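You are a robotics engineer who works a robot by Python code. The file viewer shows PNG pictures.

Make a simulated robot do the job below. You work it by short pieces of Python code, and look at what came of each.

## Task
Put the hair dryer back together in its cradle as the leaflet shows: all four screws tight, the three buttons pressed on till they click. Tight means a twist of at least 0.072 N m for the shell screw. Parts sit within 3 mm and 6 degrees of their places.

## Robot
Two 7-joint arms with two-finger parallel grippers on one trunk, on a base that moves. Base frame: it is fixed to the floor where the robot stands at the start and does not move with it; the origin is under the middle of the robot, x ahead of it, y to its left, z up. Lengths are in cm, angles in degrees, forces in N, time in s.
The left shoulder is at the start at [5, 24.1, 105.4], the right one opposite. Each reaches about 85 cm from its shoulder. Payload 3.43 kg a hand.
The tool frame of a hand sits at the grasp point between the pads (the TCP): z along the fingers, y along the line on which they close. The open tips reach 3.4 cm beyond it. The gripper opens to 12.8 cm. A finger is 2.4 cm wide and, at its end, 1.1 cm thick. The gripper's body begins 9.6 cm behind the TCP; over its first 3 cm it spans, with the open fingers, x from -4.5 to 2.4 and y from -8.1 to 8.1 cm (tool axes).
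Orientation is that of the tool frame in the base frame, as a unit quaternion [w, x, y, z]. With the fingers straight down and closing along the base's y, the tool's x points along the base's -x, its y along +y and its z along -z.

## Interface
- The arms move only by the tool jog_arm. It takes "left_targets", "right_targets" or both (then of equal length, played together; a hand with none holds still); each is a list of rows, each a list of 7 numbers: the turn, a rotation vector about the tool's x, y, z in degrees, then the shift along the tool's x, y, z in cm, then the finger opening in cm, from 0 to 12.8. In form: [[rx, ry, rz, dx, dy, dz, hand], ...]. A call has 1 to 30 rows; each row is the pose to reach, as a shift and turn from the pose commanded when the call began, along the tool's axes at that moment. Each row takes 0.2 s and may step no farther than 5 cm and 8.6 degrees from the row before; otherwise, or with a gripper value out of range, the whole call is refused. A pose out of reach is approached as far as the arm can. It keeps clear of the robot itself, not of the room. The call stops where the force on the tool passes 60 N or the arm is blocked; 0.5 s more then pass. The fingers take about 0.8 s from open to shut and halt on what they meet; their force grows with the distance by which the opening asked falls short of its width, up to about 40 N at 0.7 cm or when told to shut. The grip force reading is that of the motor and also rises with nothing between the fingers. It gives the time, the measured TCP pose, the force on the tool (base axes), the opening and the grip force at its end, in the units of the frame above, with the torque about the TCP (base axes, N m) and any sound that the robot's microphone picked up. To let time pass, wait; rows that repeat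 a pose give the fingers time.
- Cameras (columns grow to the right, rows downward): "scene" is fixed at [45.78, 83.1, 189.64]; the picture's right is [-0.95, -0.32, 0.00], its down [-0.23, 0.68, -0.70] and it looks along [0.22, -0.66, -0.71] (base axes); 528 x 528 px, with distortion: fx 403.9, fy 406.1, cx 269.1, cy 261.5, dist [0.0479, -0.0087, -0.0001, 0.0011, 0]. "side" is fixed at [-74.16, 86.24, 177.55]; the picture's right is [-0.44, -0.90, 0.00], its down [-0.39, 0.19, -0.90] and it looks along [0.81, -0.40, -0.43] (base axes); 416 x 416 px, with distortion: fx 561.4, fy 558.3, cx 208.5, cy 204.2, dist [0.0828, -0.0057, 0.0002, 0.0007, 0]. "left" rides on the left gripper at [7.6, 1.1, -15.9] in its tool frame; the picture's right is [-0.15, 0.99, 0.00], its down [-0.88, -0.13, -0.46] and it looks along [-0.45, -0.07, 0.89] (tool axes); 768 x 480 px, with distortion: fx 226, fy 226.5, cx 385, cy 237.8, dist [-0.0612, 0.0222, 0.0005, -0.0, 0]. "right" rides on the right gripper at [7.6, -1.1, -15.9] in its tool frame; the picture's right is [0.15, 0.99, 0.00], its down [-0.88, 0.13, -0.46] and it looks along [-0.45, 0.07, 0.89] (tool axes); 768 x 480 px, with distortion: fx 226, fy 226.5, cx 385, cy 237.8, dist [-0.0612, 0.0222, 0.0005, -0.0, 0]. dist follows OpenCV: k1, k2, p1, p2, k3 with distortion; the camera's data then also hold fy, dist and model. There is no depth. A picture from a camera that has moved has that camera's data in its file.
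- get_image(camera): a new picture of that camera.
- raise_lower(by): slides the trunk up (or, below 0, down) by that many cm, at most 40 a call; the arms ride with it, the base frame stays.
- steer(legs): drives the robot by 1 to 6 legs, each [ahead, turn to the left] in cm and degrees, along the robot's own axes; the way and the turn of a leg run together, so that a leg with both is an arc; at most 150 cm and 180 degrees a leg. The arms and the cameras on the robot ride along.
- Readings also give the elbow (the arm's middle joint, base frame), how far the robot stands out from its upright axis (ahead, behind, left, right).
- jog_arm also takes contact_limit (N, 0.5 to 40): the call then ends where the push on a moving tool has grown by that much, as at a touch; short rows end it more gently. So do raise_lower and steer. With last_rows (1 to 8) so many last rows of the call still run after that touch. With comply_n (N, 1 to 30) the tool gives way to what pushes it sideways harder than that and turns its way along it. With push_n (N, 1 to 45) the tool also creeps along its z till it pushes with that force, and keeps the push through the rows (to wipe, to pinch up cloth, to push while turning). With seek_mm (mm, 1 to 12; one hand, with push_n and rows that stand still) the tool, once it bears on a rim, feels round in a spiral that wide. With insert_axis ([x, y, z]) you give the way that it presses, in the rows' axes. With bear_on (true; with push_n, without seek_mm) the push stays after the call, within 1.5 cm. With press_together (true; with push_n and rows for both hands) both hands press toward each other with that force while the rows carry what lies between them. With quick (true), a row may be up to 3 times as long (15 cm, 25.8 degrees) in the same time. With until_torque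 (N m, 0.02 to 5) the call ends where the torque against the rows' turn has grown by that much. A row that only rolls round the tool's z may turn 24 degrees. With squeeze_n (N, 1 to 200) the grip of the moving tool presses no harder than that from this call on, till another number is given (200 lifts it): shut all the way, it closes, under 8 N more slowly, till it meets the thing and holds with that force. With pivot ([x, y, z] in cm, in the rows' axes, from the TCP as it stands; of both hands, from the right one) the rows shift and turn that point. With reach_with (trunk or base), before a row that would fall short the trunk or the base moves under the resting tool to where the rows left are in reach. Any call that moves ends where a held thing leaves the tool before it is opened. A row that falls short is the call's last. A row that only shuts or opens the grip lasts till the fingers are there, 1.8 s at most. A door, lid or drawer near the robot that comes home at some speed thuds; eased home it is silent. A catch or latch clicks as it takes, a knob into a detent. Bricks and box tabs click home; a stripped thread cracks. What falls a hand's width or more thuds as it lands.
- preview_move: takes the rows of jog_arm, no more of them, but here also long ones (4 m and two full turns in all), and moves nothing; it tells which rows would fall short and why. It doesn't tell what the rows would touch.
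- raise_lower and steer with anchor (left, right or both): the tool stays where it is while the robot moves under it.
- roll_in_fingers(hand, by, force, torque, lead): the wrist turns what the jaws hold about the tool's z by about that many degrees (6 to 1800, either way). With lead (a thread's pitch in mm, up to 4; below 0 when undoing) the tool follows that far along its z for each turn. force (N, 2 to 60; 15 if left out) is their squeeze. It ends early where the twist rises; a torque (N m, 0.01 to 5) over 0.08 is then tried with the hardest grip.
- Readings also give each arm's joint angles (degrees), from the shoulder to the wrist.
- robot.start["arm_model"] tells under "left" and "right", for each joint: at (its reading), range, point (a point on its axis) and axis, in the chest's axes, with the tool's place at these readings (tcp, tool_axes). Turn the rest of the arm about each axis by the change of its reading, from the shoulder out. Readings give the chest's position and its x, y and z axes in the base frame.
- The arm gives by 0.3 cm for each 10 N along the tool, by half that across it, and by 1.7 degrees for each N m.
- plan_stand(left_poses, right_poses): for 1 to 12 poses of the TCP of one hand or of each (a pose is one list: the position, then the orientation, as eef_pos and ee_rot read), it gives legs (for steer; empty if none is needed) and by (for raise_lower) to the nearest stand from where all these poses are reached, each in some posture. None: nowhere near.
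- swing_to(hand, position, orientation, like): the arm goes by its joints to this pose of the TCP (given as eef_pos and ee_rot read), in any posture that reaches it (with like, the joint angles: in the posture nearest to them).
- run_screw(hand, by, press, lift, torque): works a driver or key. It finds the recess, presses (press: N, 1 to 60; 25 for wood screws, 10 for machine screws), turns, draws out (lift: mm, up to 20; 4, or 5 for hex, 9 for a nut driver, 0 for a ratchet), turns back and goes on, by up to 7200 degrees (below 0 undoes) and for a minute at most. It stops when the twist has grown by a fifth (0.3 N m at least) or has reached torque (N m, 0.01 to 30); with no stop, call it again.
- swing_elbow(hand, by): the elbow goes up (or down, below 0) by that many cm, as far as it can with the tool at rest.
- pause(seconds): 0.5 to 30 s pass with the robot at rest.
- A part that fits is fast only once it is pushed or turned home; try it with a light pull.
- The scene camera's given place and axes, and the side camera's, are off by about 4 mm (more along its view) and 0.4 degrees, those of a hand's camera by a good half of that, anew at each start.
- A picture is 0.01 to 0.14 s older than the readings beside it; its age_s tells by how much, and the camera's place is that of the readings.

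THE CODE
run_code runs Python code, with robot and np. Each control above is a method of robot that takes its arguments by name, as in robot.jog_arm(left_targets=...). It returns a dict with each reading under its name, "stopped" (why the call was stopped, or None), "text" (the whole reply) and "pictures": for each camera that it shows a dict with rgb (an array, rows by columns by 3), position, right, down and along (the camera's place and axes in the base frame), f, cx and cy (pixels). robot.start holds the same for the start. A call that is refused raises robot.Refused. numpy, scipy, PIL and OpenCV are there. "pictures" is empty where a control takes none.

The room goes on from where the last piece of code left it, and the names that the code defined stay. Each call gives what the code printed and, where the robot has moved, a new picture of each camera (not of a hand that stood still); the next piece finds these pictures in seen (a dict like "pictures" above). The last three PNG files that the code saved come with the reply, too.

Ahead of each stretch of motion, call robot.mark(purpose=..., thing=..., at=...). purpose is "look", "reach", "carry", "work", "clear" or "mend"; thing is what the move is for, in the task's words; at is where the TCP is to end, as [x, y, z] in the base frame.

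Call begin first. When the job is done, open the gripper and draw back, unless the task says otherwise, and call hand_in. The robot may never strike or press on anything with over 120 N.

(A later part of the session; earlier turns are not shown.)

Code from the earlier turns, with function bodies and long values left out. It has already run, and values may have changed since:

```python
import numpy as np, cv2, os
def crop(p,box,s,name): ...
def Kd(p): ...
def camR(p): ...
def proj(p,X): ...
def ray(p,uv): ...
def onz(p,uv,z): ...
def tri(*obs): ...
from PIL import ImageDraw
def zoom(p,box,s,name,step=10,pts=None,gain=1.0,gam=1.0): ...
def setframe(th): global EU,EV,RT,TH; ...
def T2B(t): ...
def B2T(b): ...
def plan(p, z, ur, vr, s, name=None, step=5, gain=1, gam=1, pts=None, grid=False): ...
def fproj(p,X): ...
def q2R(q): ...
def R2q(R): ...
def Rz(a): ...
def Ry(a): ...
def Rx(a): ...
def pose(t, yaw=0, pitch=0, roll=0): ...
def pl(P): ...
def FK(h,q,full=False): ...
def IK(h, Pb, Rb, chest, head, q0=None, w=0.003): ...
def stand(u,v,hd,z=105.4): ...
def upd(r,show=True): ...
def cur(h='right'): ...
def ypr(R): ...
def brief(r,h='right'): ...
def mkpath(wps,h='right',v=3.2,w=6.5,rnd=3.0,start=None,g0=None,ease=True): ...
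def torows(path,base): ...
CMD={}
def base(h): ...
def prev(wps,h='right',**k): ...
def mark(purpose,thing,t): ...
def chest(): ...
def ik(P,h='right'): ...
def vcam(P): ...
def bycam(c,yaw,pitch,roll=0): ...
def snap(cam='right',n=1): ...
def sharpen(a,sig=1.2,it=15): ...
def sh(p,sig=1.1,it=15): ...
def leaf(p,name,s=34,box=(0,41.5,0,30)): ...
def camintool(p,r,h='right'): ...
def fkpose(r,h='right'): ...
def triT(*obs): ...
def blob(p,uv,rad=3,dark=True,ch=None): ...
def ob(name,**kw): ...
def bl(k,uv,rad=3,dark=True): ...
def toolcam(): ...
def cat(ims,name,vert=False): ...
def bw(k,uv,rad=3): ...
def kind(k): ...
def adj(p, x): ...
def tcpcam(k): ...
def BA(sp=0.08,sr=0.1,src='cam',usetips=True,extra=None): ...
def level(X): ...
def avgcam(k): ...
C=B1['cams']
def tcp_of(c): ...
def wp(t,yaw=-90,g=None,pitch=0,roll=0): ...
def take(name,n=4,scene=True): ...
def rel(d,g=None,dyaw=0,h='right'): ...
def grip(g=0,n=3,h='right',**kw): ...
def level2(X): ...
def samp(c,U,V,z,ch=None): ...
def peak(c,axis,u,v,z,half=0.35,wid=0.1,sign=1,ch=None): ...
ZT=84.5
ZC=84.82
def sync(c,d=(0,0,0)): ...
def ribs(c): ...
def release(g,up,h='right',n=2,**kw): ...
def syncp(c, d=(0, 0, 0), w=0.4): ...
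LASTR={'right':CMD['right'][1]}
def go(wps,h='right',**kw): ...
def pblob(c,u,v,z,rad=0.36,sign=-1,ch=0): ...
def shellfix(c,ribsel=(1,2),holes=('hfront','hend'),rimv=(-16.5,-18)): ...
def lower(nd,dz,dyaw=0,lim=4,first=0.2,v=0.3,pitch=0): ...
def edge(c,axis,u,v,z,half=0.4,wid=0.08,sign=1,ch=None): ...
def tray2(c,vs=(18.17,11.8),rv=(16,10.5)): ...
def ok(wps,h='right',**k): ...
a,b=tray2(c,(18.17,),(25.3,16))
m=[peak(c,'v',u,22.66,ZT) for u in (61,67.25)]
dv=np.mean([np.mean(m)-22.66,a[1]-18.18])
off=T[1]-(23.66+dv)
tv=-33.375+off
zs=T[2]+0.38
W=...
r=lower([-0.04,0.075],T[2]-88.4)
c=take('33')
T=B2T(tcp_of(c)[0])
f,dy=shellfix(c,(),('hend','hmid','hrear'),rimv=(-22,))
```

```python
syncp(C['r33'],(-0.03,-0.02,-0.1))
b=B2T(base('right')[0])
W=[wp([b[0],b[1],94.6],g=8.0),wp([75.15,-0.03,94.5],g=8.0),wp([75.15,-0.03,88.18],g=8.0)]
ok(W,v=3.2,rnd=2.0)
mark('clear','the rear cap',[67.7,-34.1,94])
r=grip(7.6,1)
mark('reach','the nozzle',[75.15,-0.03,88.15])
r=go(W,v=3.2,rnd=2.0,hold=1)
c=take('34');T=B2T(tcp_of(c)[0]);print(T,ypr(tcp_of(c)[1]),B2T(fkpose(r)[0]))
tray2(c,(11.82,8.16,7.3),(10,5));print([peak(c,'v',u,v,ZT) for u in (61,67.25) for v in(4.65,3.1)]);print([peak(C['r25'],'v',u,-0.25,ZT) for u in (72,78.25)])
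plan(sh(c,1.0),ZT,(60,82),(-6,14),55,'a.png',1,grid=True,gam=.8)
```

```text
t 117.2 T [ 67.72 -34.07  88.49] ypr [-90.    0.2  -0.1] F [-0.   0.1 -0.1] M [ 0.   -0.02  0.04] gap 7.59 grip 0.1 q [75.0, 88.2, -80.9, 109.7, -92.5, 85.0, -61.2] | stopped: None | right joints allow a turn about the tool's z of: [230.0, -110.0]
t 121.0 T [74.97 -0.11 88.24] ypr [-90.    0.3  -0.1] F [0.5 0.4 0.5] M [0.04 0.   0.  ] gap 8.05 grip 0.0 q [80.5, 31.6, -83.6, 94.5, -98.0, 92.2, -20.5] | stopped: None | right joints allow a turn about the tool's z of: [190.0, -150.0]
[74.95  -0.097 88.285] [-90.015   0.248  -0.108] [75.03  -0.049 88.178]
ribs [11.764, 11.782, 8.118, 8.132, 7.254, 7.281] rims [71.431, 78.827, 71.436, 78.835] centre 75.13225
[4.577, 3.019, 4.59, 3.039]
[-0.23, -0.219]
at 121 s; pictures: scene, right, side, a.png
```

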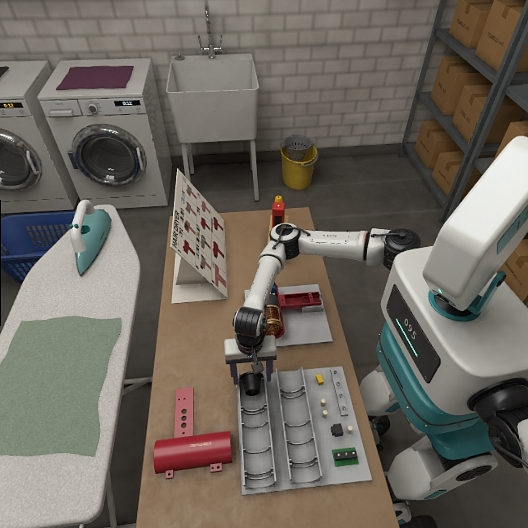

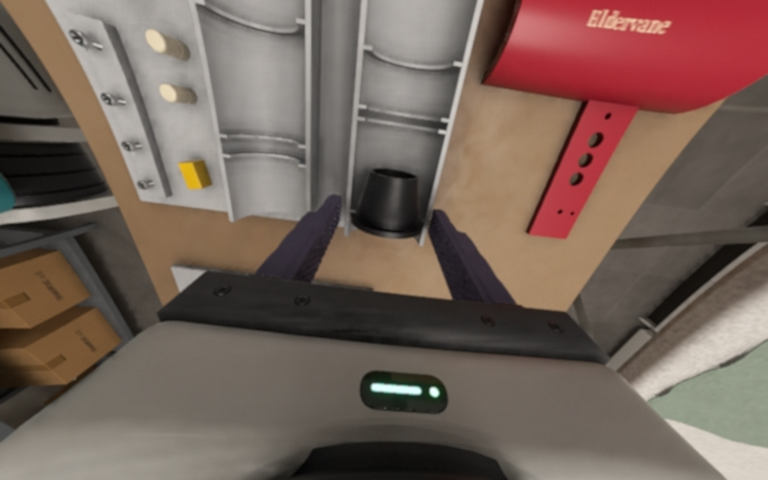

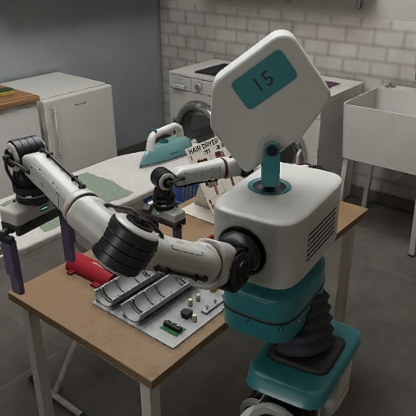

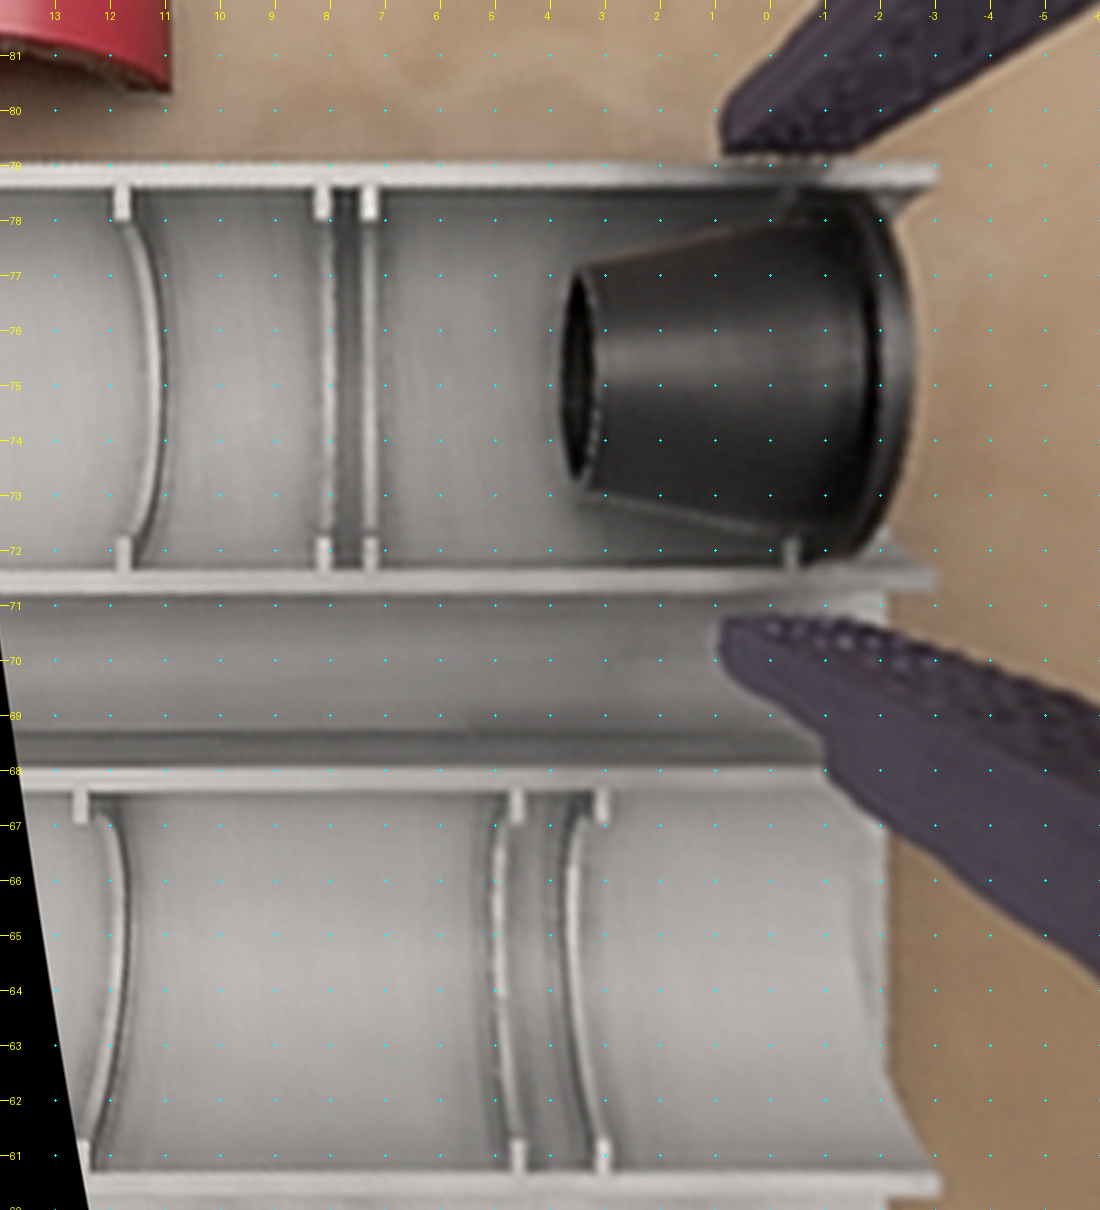

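```python
r=go([rel([0.2,0.0,-0.05],7.2)],v=0.5)
r=grip(0,2,squeeze_n=22)
c=take('35',scene=False);T=B2T(tcp_of(c)[0]);print(T,ypr(tcp_of(c)[1]),B2T(fkpose(r)[0]))
a,b=tray2(c,(8.16,7.3),(10,5));dv=np.mean(a)-7.73;print(peak(C['r34'],'v',71.95,-0.39,ZT,0.25),peak(c,'v',72.05,-0.39,ZT,0.25,0.05))
off=T[1]-(-0.775+dv);print('tcp - flange',off)
assert 6.3<r['right_finger_gap']<6.9
syncp(c,(75.15-np.mean(b),-dv,0))
tv=-15.62+off;zs=T[2]+0.38
W=[wp([75.15,-0.05,96.2]),wp([67.68,tv+0.5,96.5]),wp([67.68,tv+0.1,93]),wp([67.68,tv+0.02,zs+2.0])]
ok(W,v=2.2,rnd=1.8)
mark('carry','the nozzle',[67.68,tv,zs])
r=go(W,v=2.2,rnd=1.8,hold=1)
c=take('36');T=B2T(tcp_of(c)[0]);print(T,ypr(tcp_of(c)[1]),B2T(fkpose(r)[0]))
cc=c;print('lug rear',edge(cc,'v',72.0,-20.5,84.85,sign=-1,ch=1),'handle front',edge(cc,'v',63.0,-24.95,84.85,sign=-1,ch=0),'rib1F',peak(cc,'v',70.85,-16.04,ZC,0.42),[peak(cc,'u',u,v,ZC,0.5,ch=0) for u,v in((64,-21),(64,-23))],[edge(cc,'v',u,-12.55,80.93,sign=-1,ch=2) for u in(55,62,73)])
plan(sh(c,1.0),ZC,(61,74),(-32,-9),65,'a.png',1,grid=True)
cat([zoom(sh(C[k]),(335,155,445,255),7,None,10,gam=.6) for k in('r35','r36')],'b.png')
```

```text
t 121.8 T [75.18 -0.12 88.12] ypr [-90.1   0.2  -0. ] F [ 0.2 -0.7  0.6] M [ 0.    0.   -0.01] gap 7.17 grip 0.1 q [80.4, 31.6, -83.6, 94.0, -98.1, 92.0, -20.9] | stopped: None | right joints allow a turn about the tool's z of: [190.0, -150.0]
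t 122.6 T [75.18 -0.1  88.1 ] ypr [-90.1   0.2  -0. ] F [-0.1  1.4  0.6] M [-0.04 -0.01 -0.01] gap 6.61 grip 19.0 q [80.4, 31.6, -83.7, 94.0, -98.1, 92.0, -20.9] | stopped: None | right joints allow a turn about the tool's z of: [190.0, -150.0]
[75.151 -0.085 88.128] [-90.131   0.183  -0.072] [75.24  -0.153 88.016]
ribs [8.2, 8.212, 7.339, 7.36] rims [71.421, 78.81, 71.423, 78.824] centre 75.1195
-0.376 -0.287
tcp - flange 0.6417924091876518
t 126.3 T [ 67.75 -14.98  90.47] ypr [-90.1   0.2  -0. ] F [ 0.   0.  -0.1] M [ 0.04 -0.01  0.  ] gap 6.61 grip 19.4 q [79.1, 63.2, -80.0, 120.1, -94.1, 92.8, -26.3] | stopped: None | right joints allow a turn about the tool's z of: [200.0, -140.0]
[ 67.711 -14.959  90.48 ] [-90.113   0.081  -0.044] [ 67.796 -15.04   90.357]
lug rear -20.551 handle front -24.912 rib1F nan [63.924, 63.934] [-12.51, -12.514, -12.529]
at 126 s; pictures: scene, right, side, a.png, b.png
```

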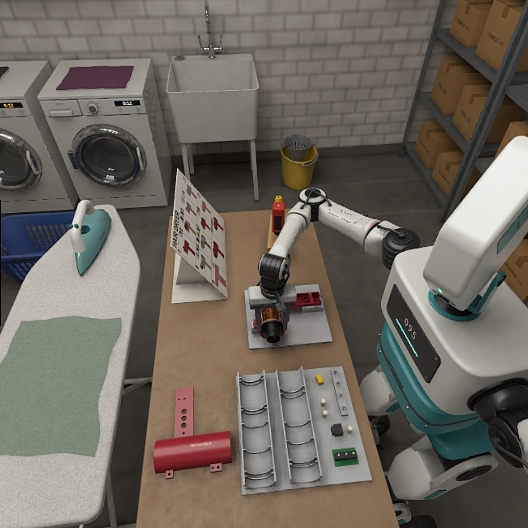

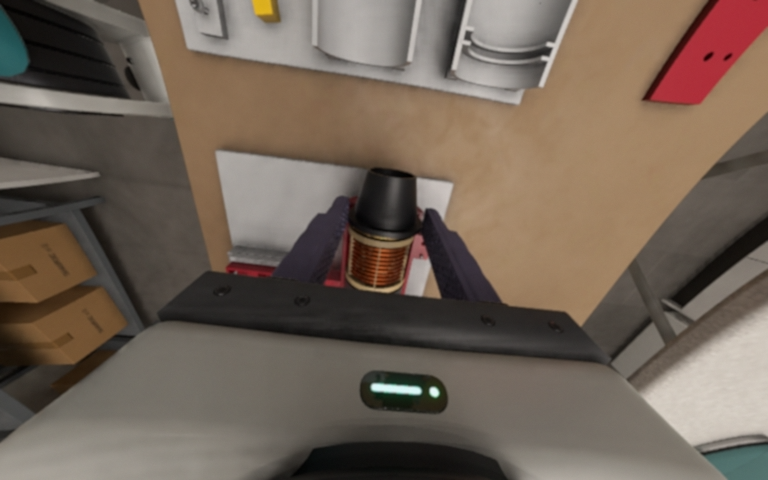

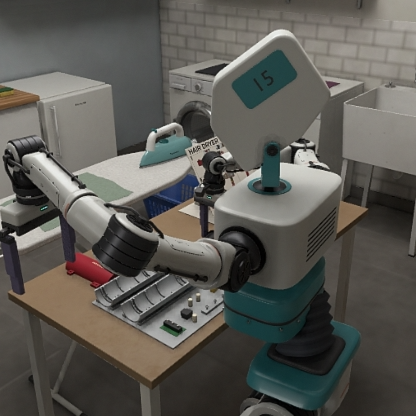

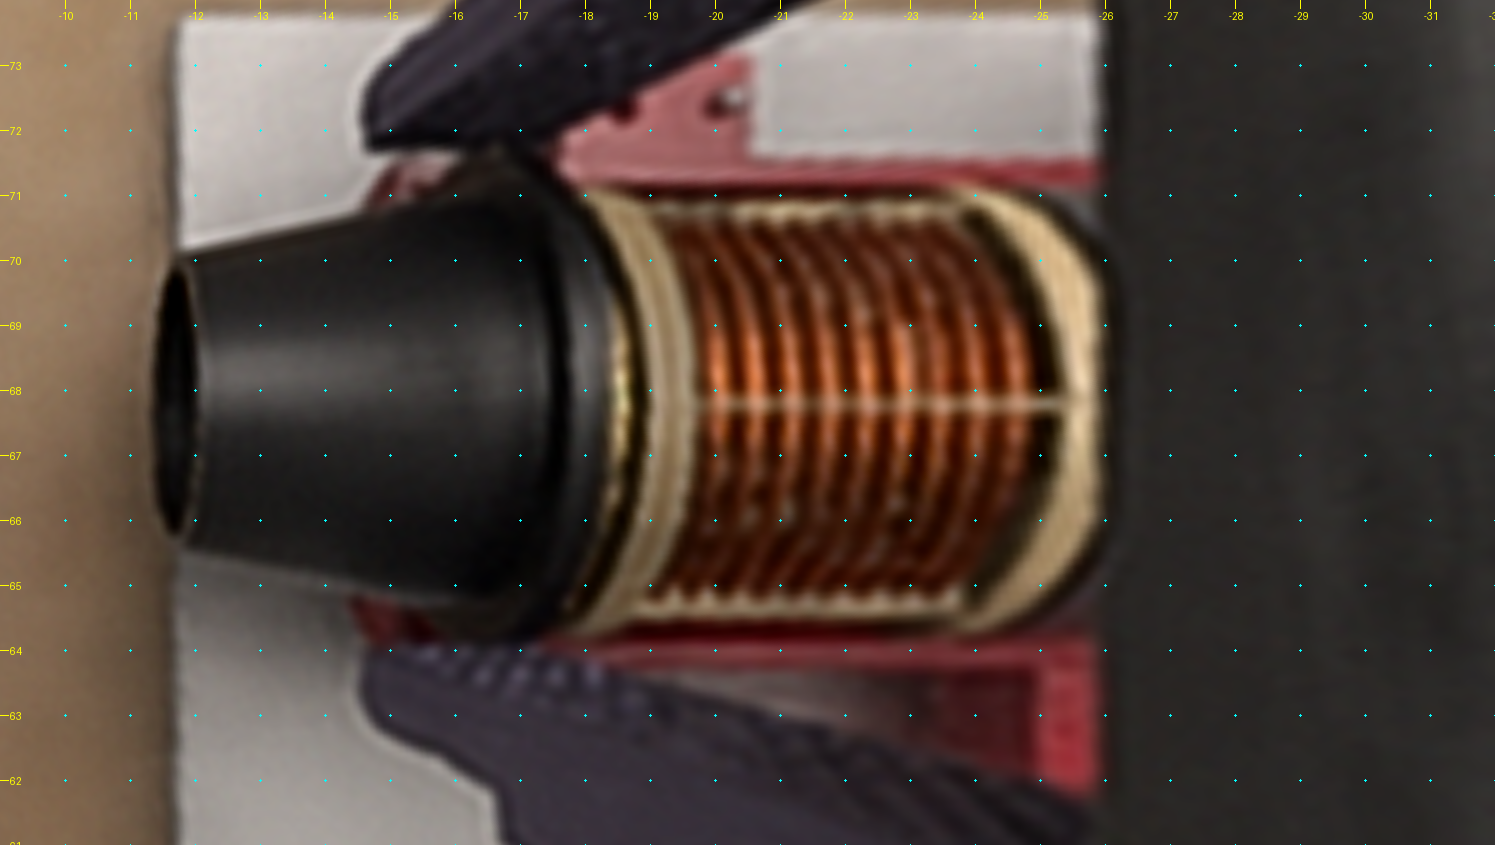

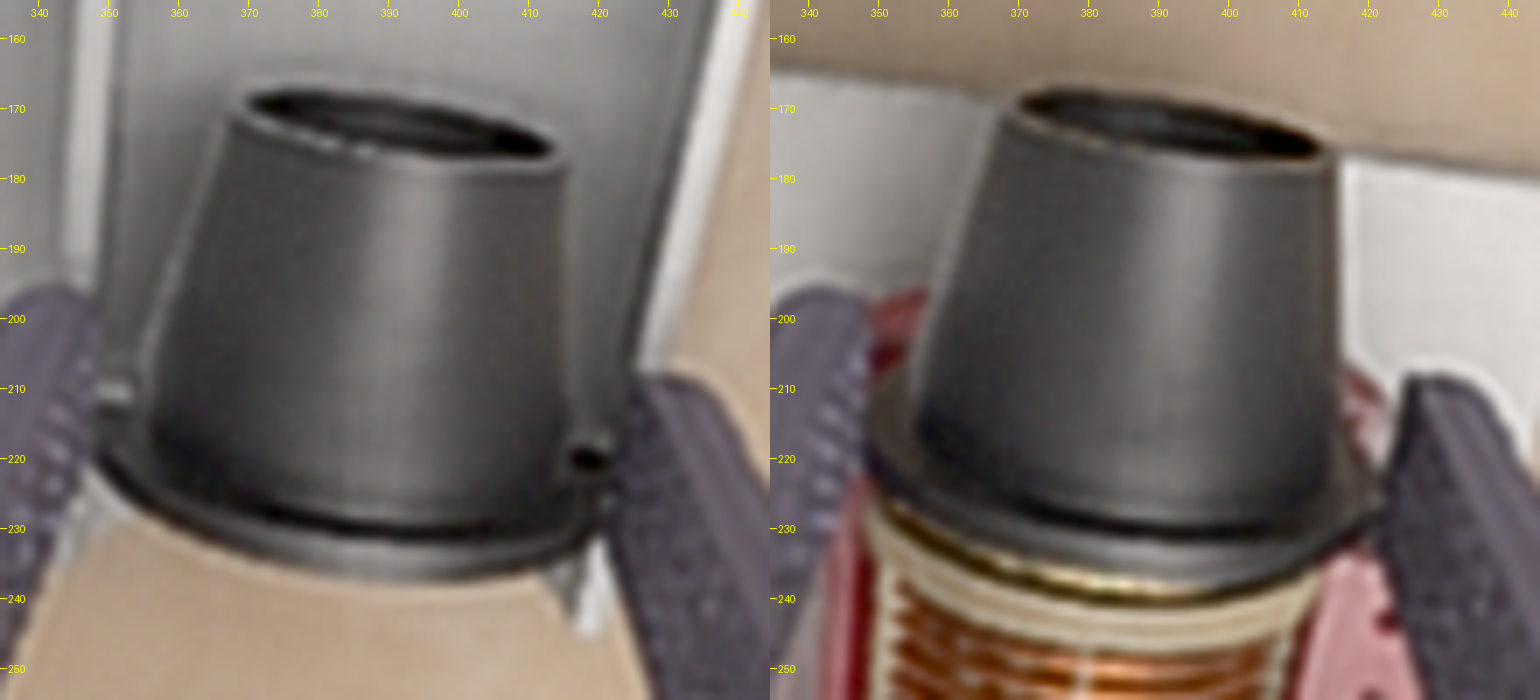

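```python
r=lower([-0.08,-0.04],T[2]-88.25,dyaw=0.05)
c=take('37');T=B2T(tcp_of(c)[0]);print(T,ypr(tcp_of(c)[1]),B2T(fkpose(r)[0]))
plan(sh(c,1.0),ZC,(61,74),(-32,-9),65,'a.png',1,grid=True)
cat([zoom(sh(C[k]),(335,155,445,255),7,None,10,gam=.6) for k in('r35','r37')],'b.png')
```

```text
t 128.5 T [ 67.69 -15.    88.54] ypr [-89.8  -0.    0. ] F [-0.5  0.3  1.4] M [-0.02  0.04  0.01] gap 6.61 grip 19.2 q [76.7, 63.2, -81.0, 120.0, -96.5, 90.4, -26.8] | stopped: stopped in row 8 (right hand): the force on the tool changed by as much as was asked; the commanded pose now lies on the row's line, as far along as the tool got | right joints allow a turn about the tool's z of: [200.0, -140.0] / stopped in row 8 (right hand): the force on the tool changed by as much as was asked; the commanded pose now lies on the row's line, as far along as the tool got
[ 67.683 -14.981  88.567] [-89.847  -0.02   -0.045] [ 67.699 -14.947  88.43 ]
at 129 s; pictures: scene, right, side, a.png, b.png
```

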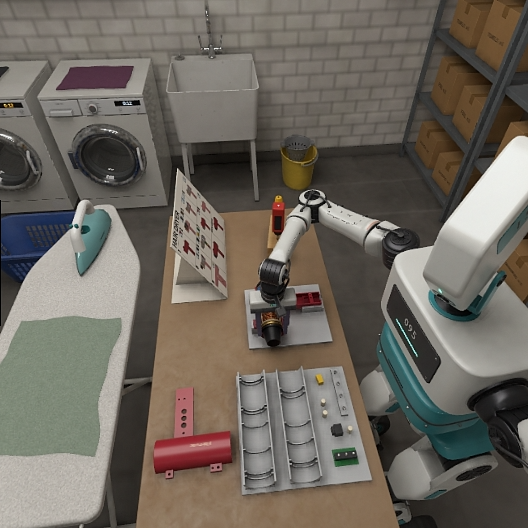

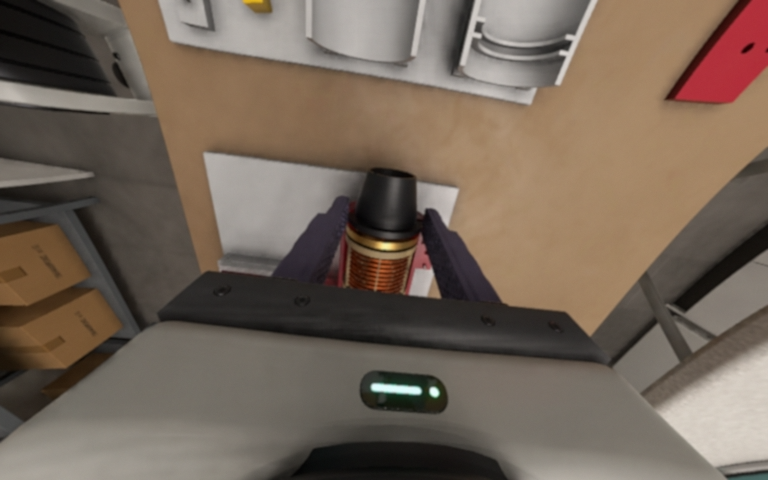

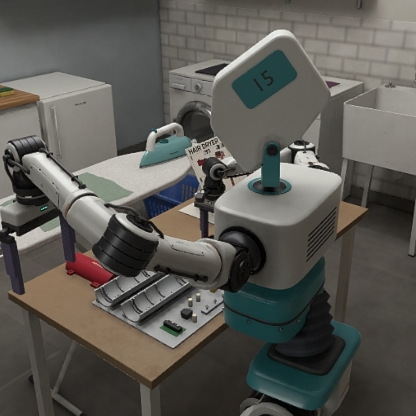

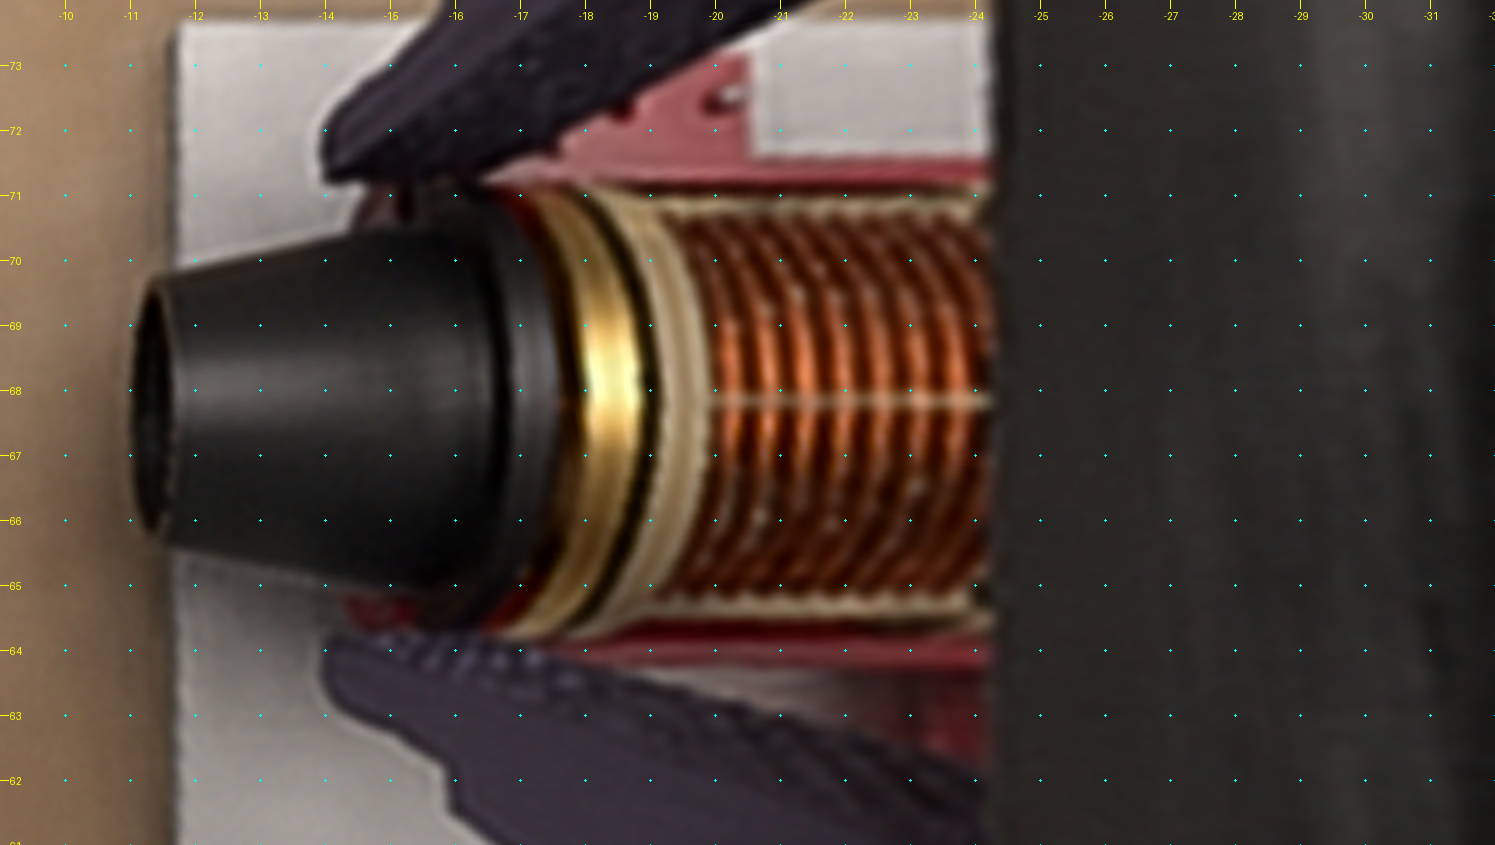

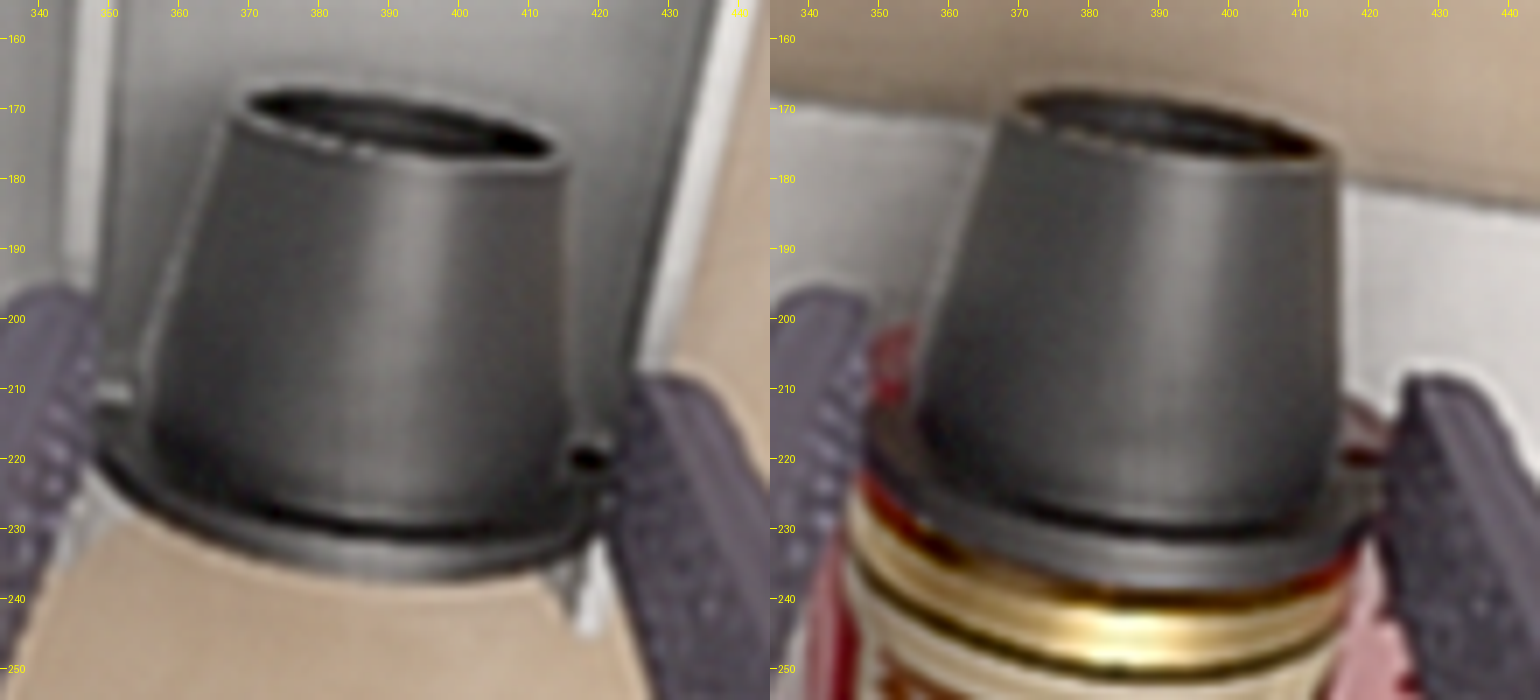

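```python
zoom(sh(C['r33'],1.0,20),(155,50,365,170),7.5,'a.png',10,gam=.75)
zoom(sh(C['r11'],1.0,20),(185,155,355,250),9,'b.png',10,gam=.75)
zoom(sh(C['r4'],1.0,20),(325,0,425,160),8,'c.png',10,gam=.75)
```

```text
at 129 s; pictures: a.png, b.png, c.png
```

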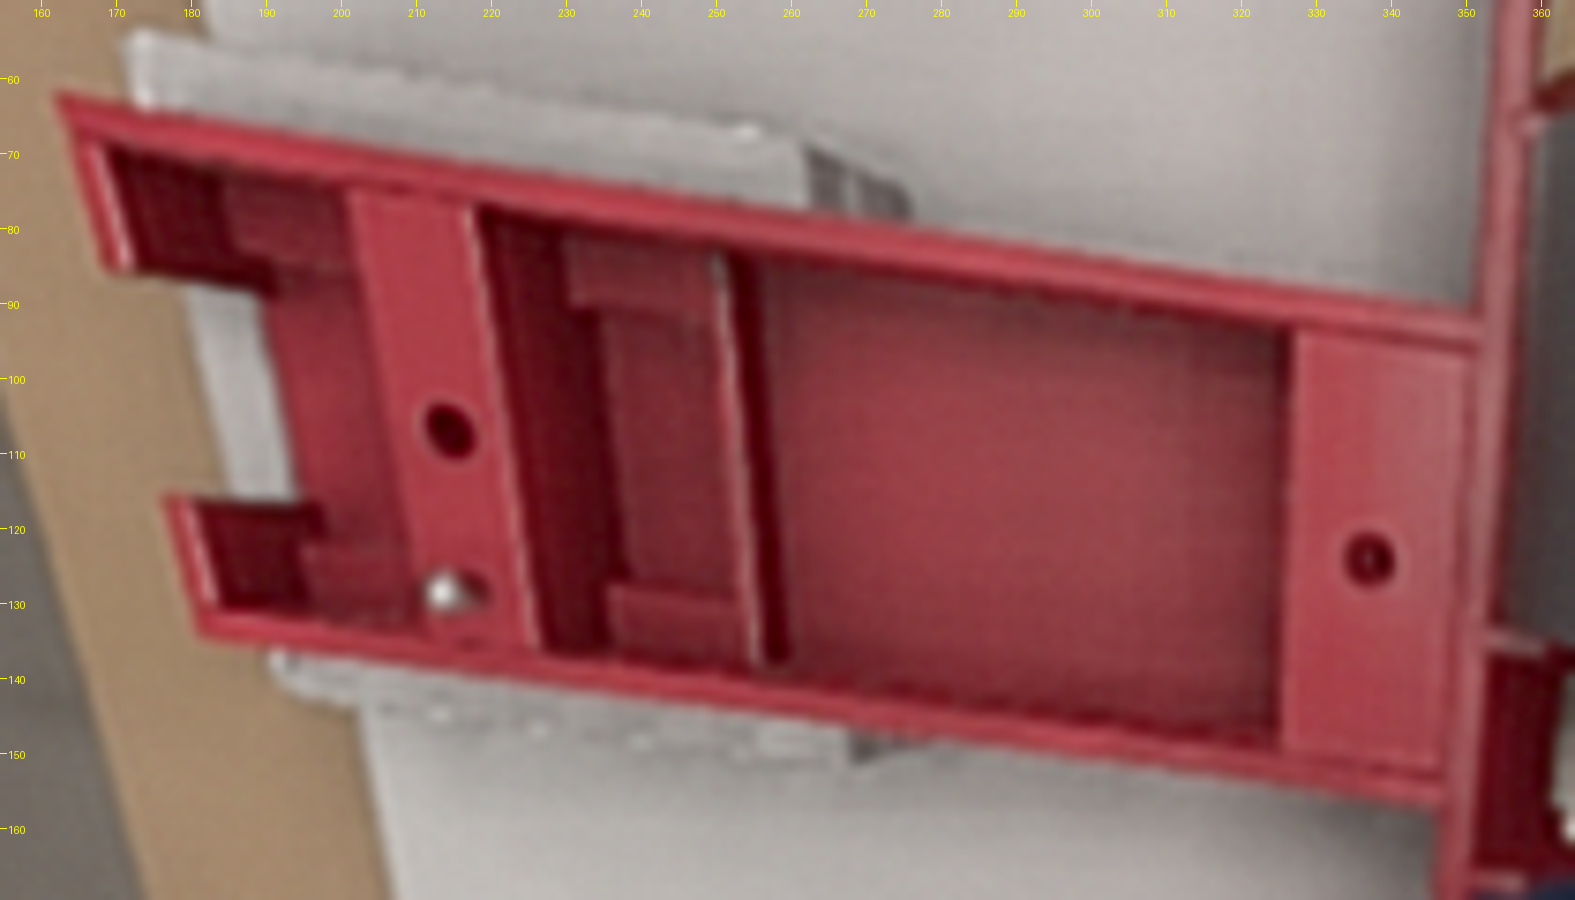

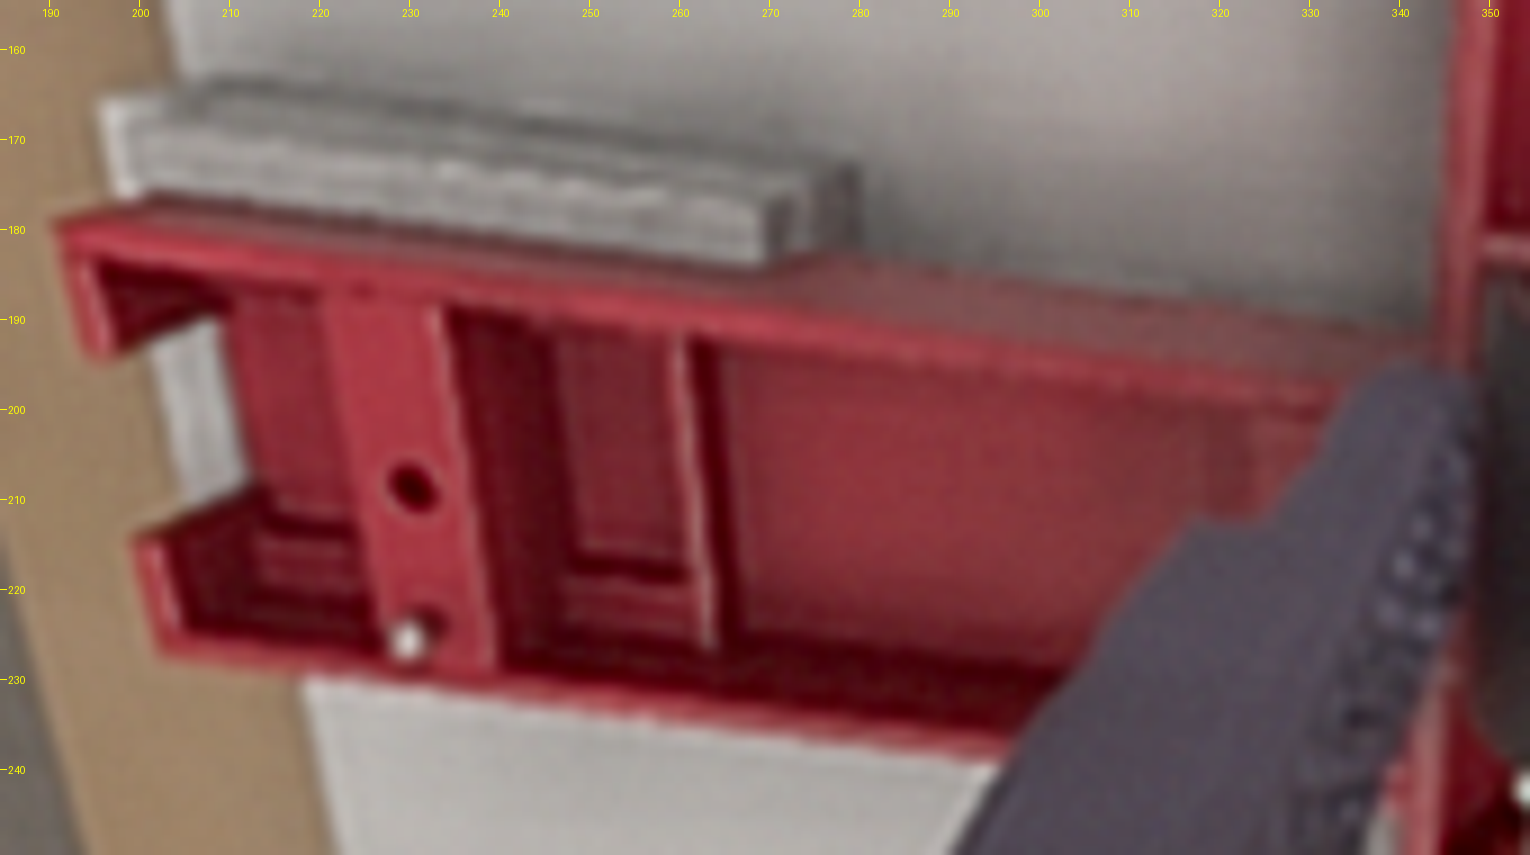

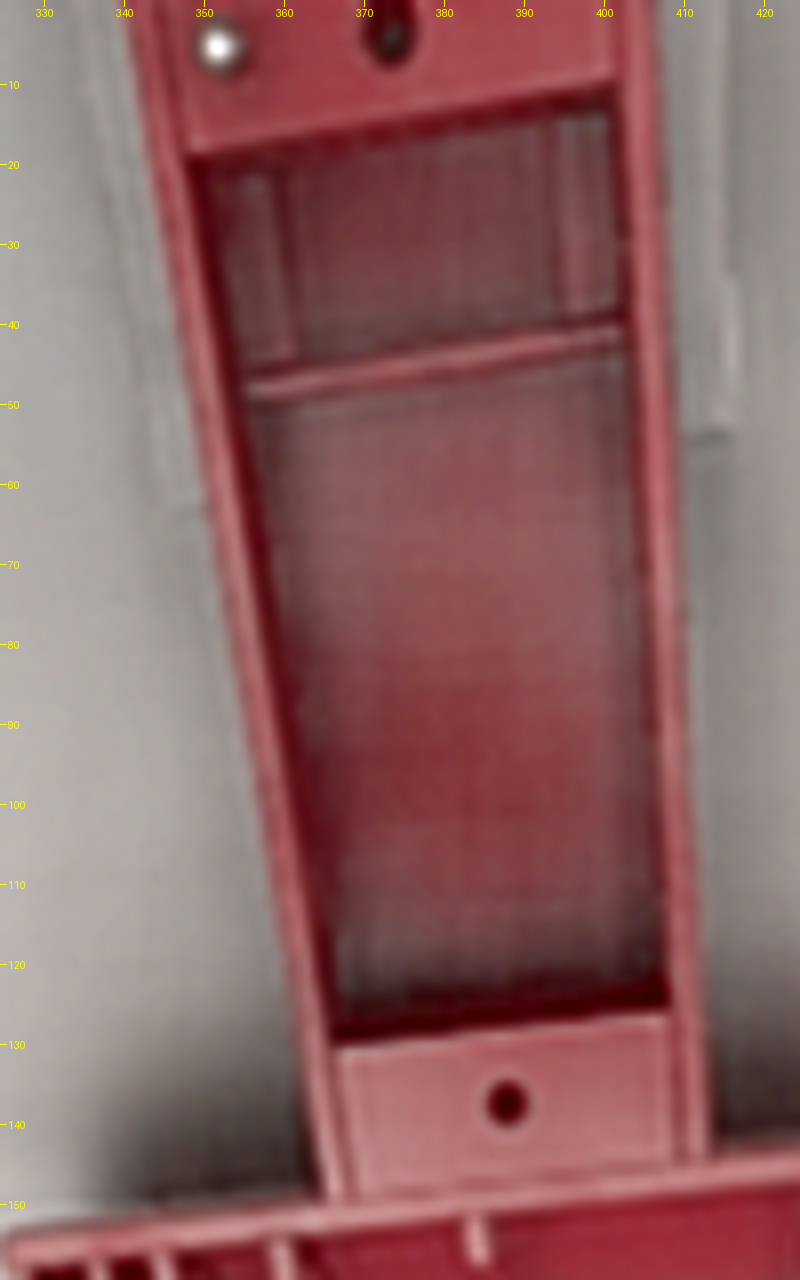

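```python
def around(k,t,rad,s,step=5,gam=.6,sig=1.0,pts=None):
    u,v=fproj(C[k],T2B(t))[0];u=int(u);v=int(v)
    im=zoom(sh(C[k],sig,20),(u-rad,v-rad,u+rad,v+rad),s,None,step,gam=gam,pts=None if pts is None else fproj(C[k],T2B(pts)));ImageDraw.Draw(im).text((20,im.height-15),k,fill=(0,255,255));return im
cat([cat([around(k,[53.8,14.6,81.5],30,8.5) for k in('r6','r9','r16')],None),cat([around(k,[53.8,14.6,81.5],30,8.5) for k in('r13','r25','r31')],None)],'a.png',True)
cat([cat([around(k,[55.5,-0.3,81.2],25,10) for k in('r6','r25','r34')],None),cat([around(k,[53,21.2,81.5],50,5,10) for k in('r9','r13','r31')],None)],'b.png',True)
```

```text
at 129 s; pictures: a.png, b.png
```

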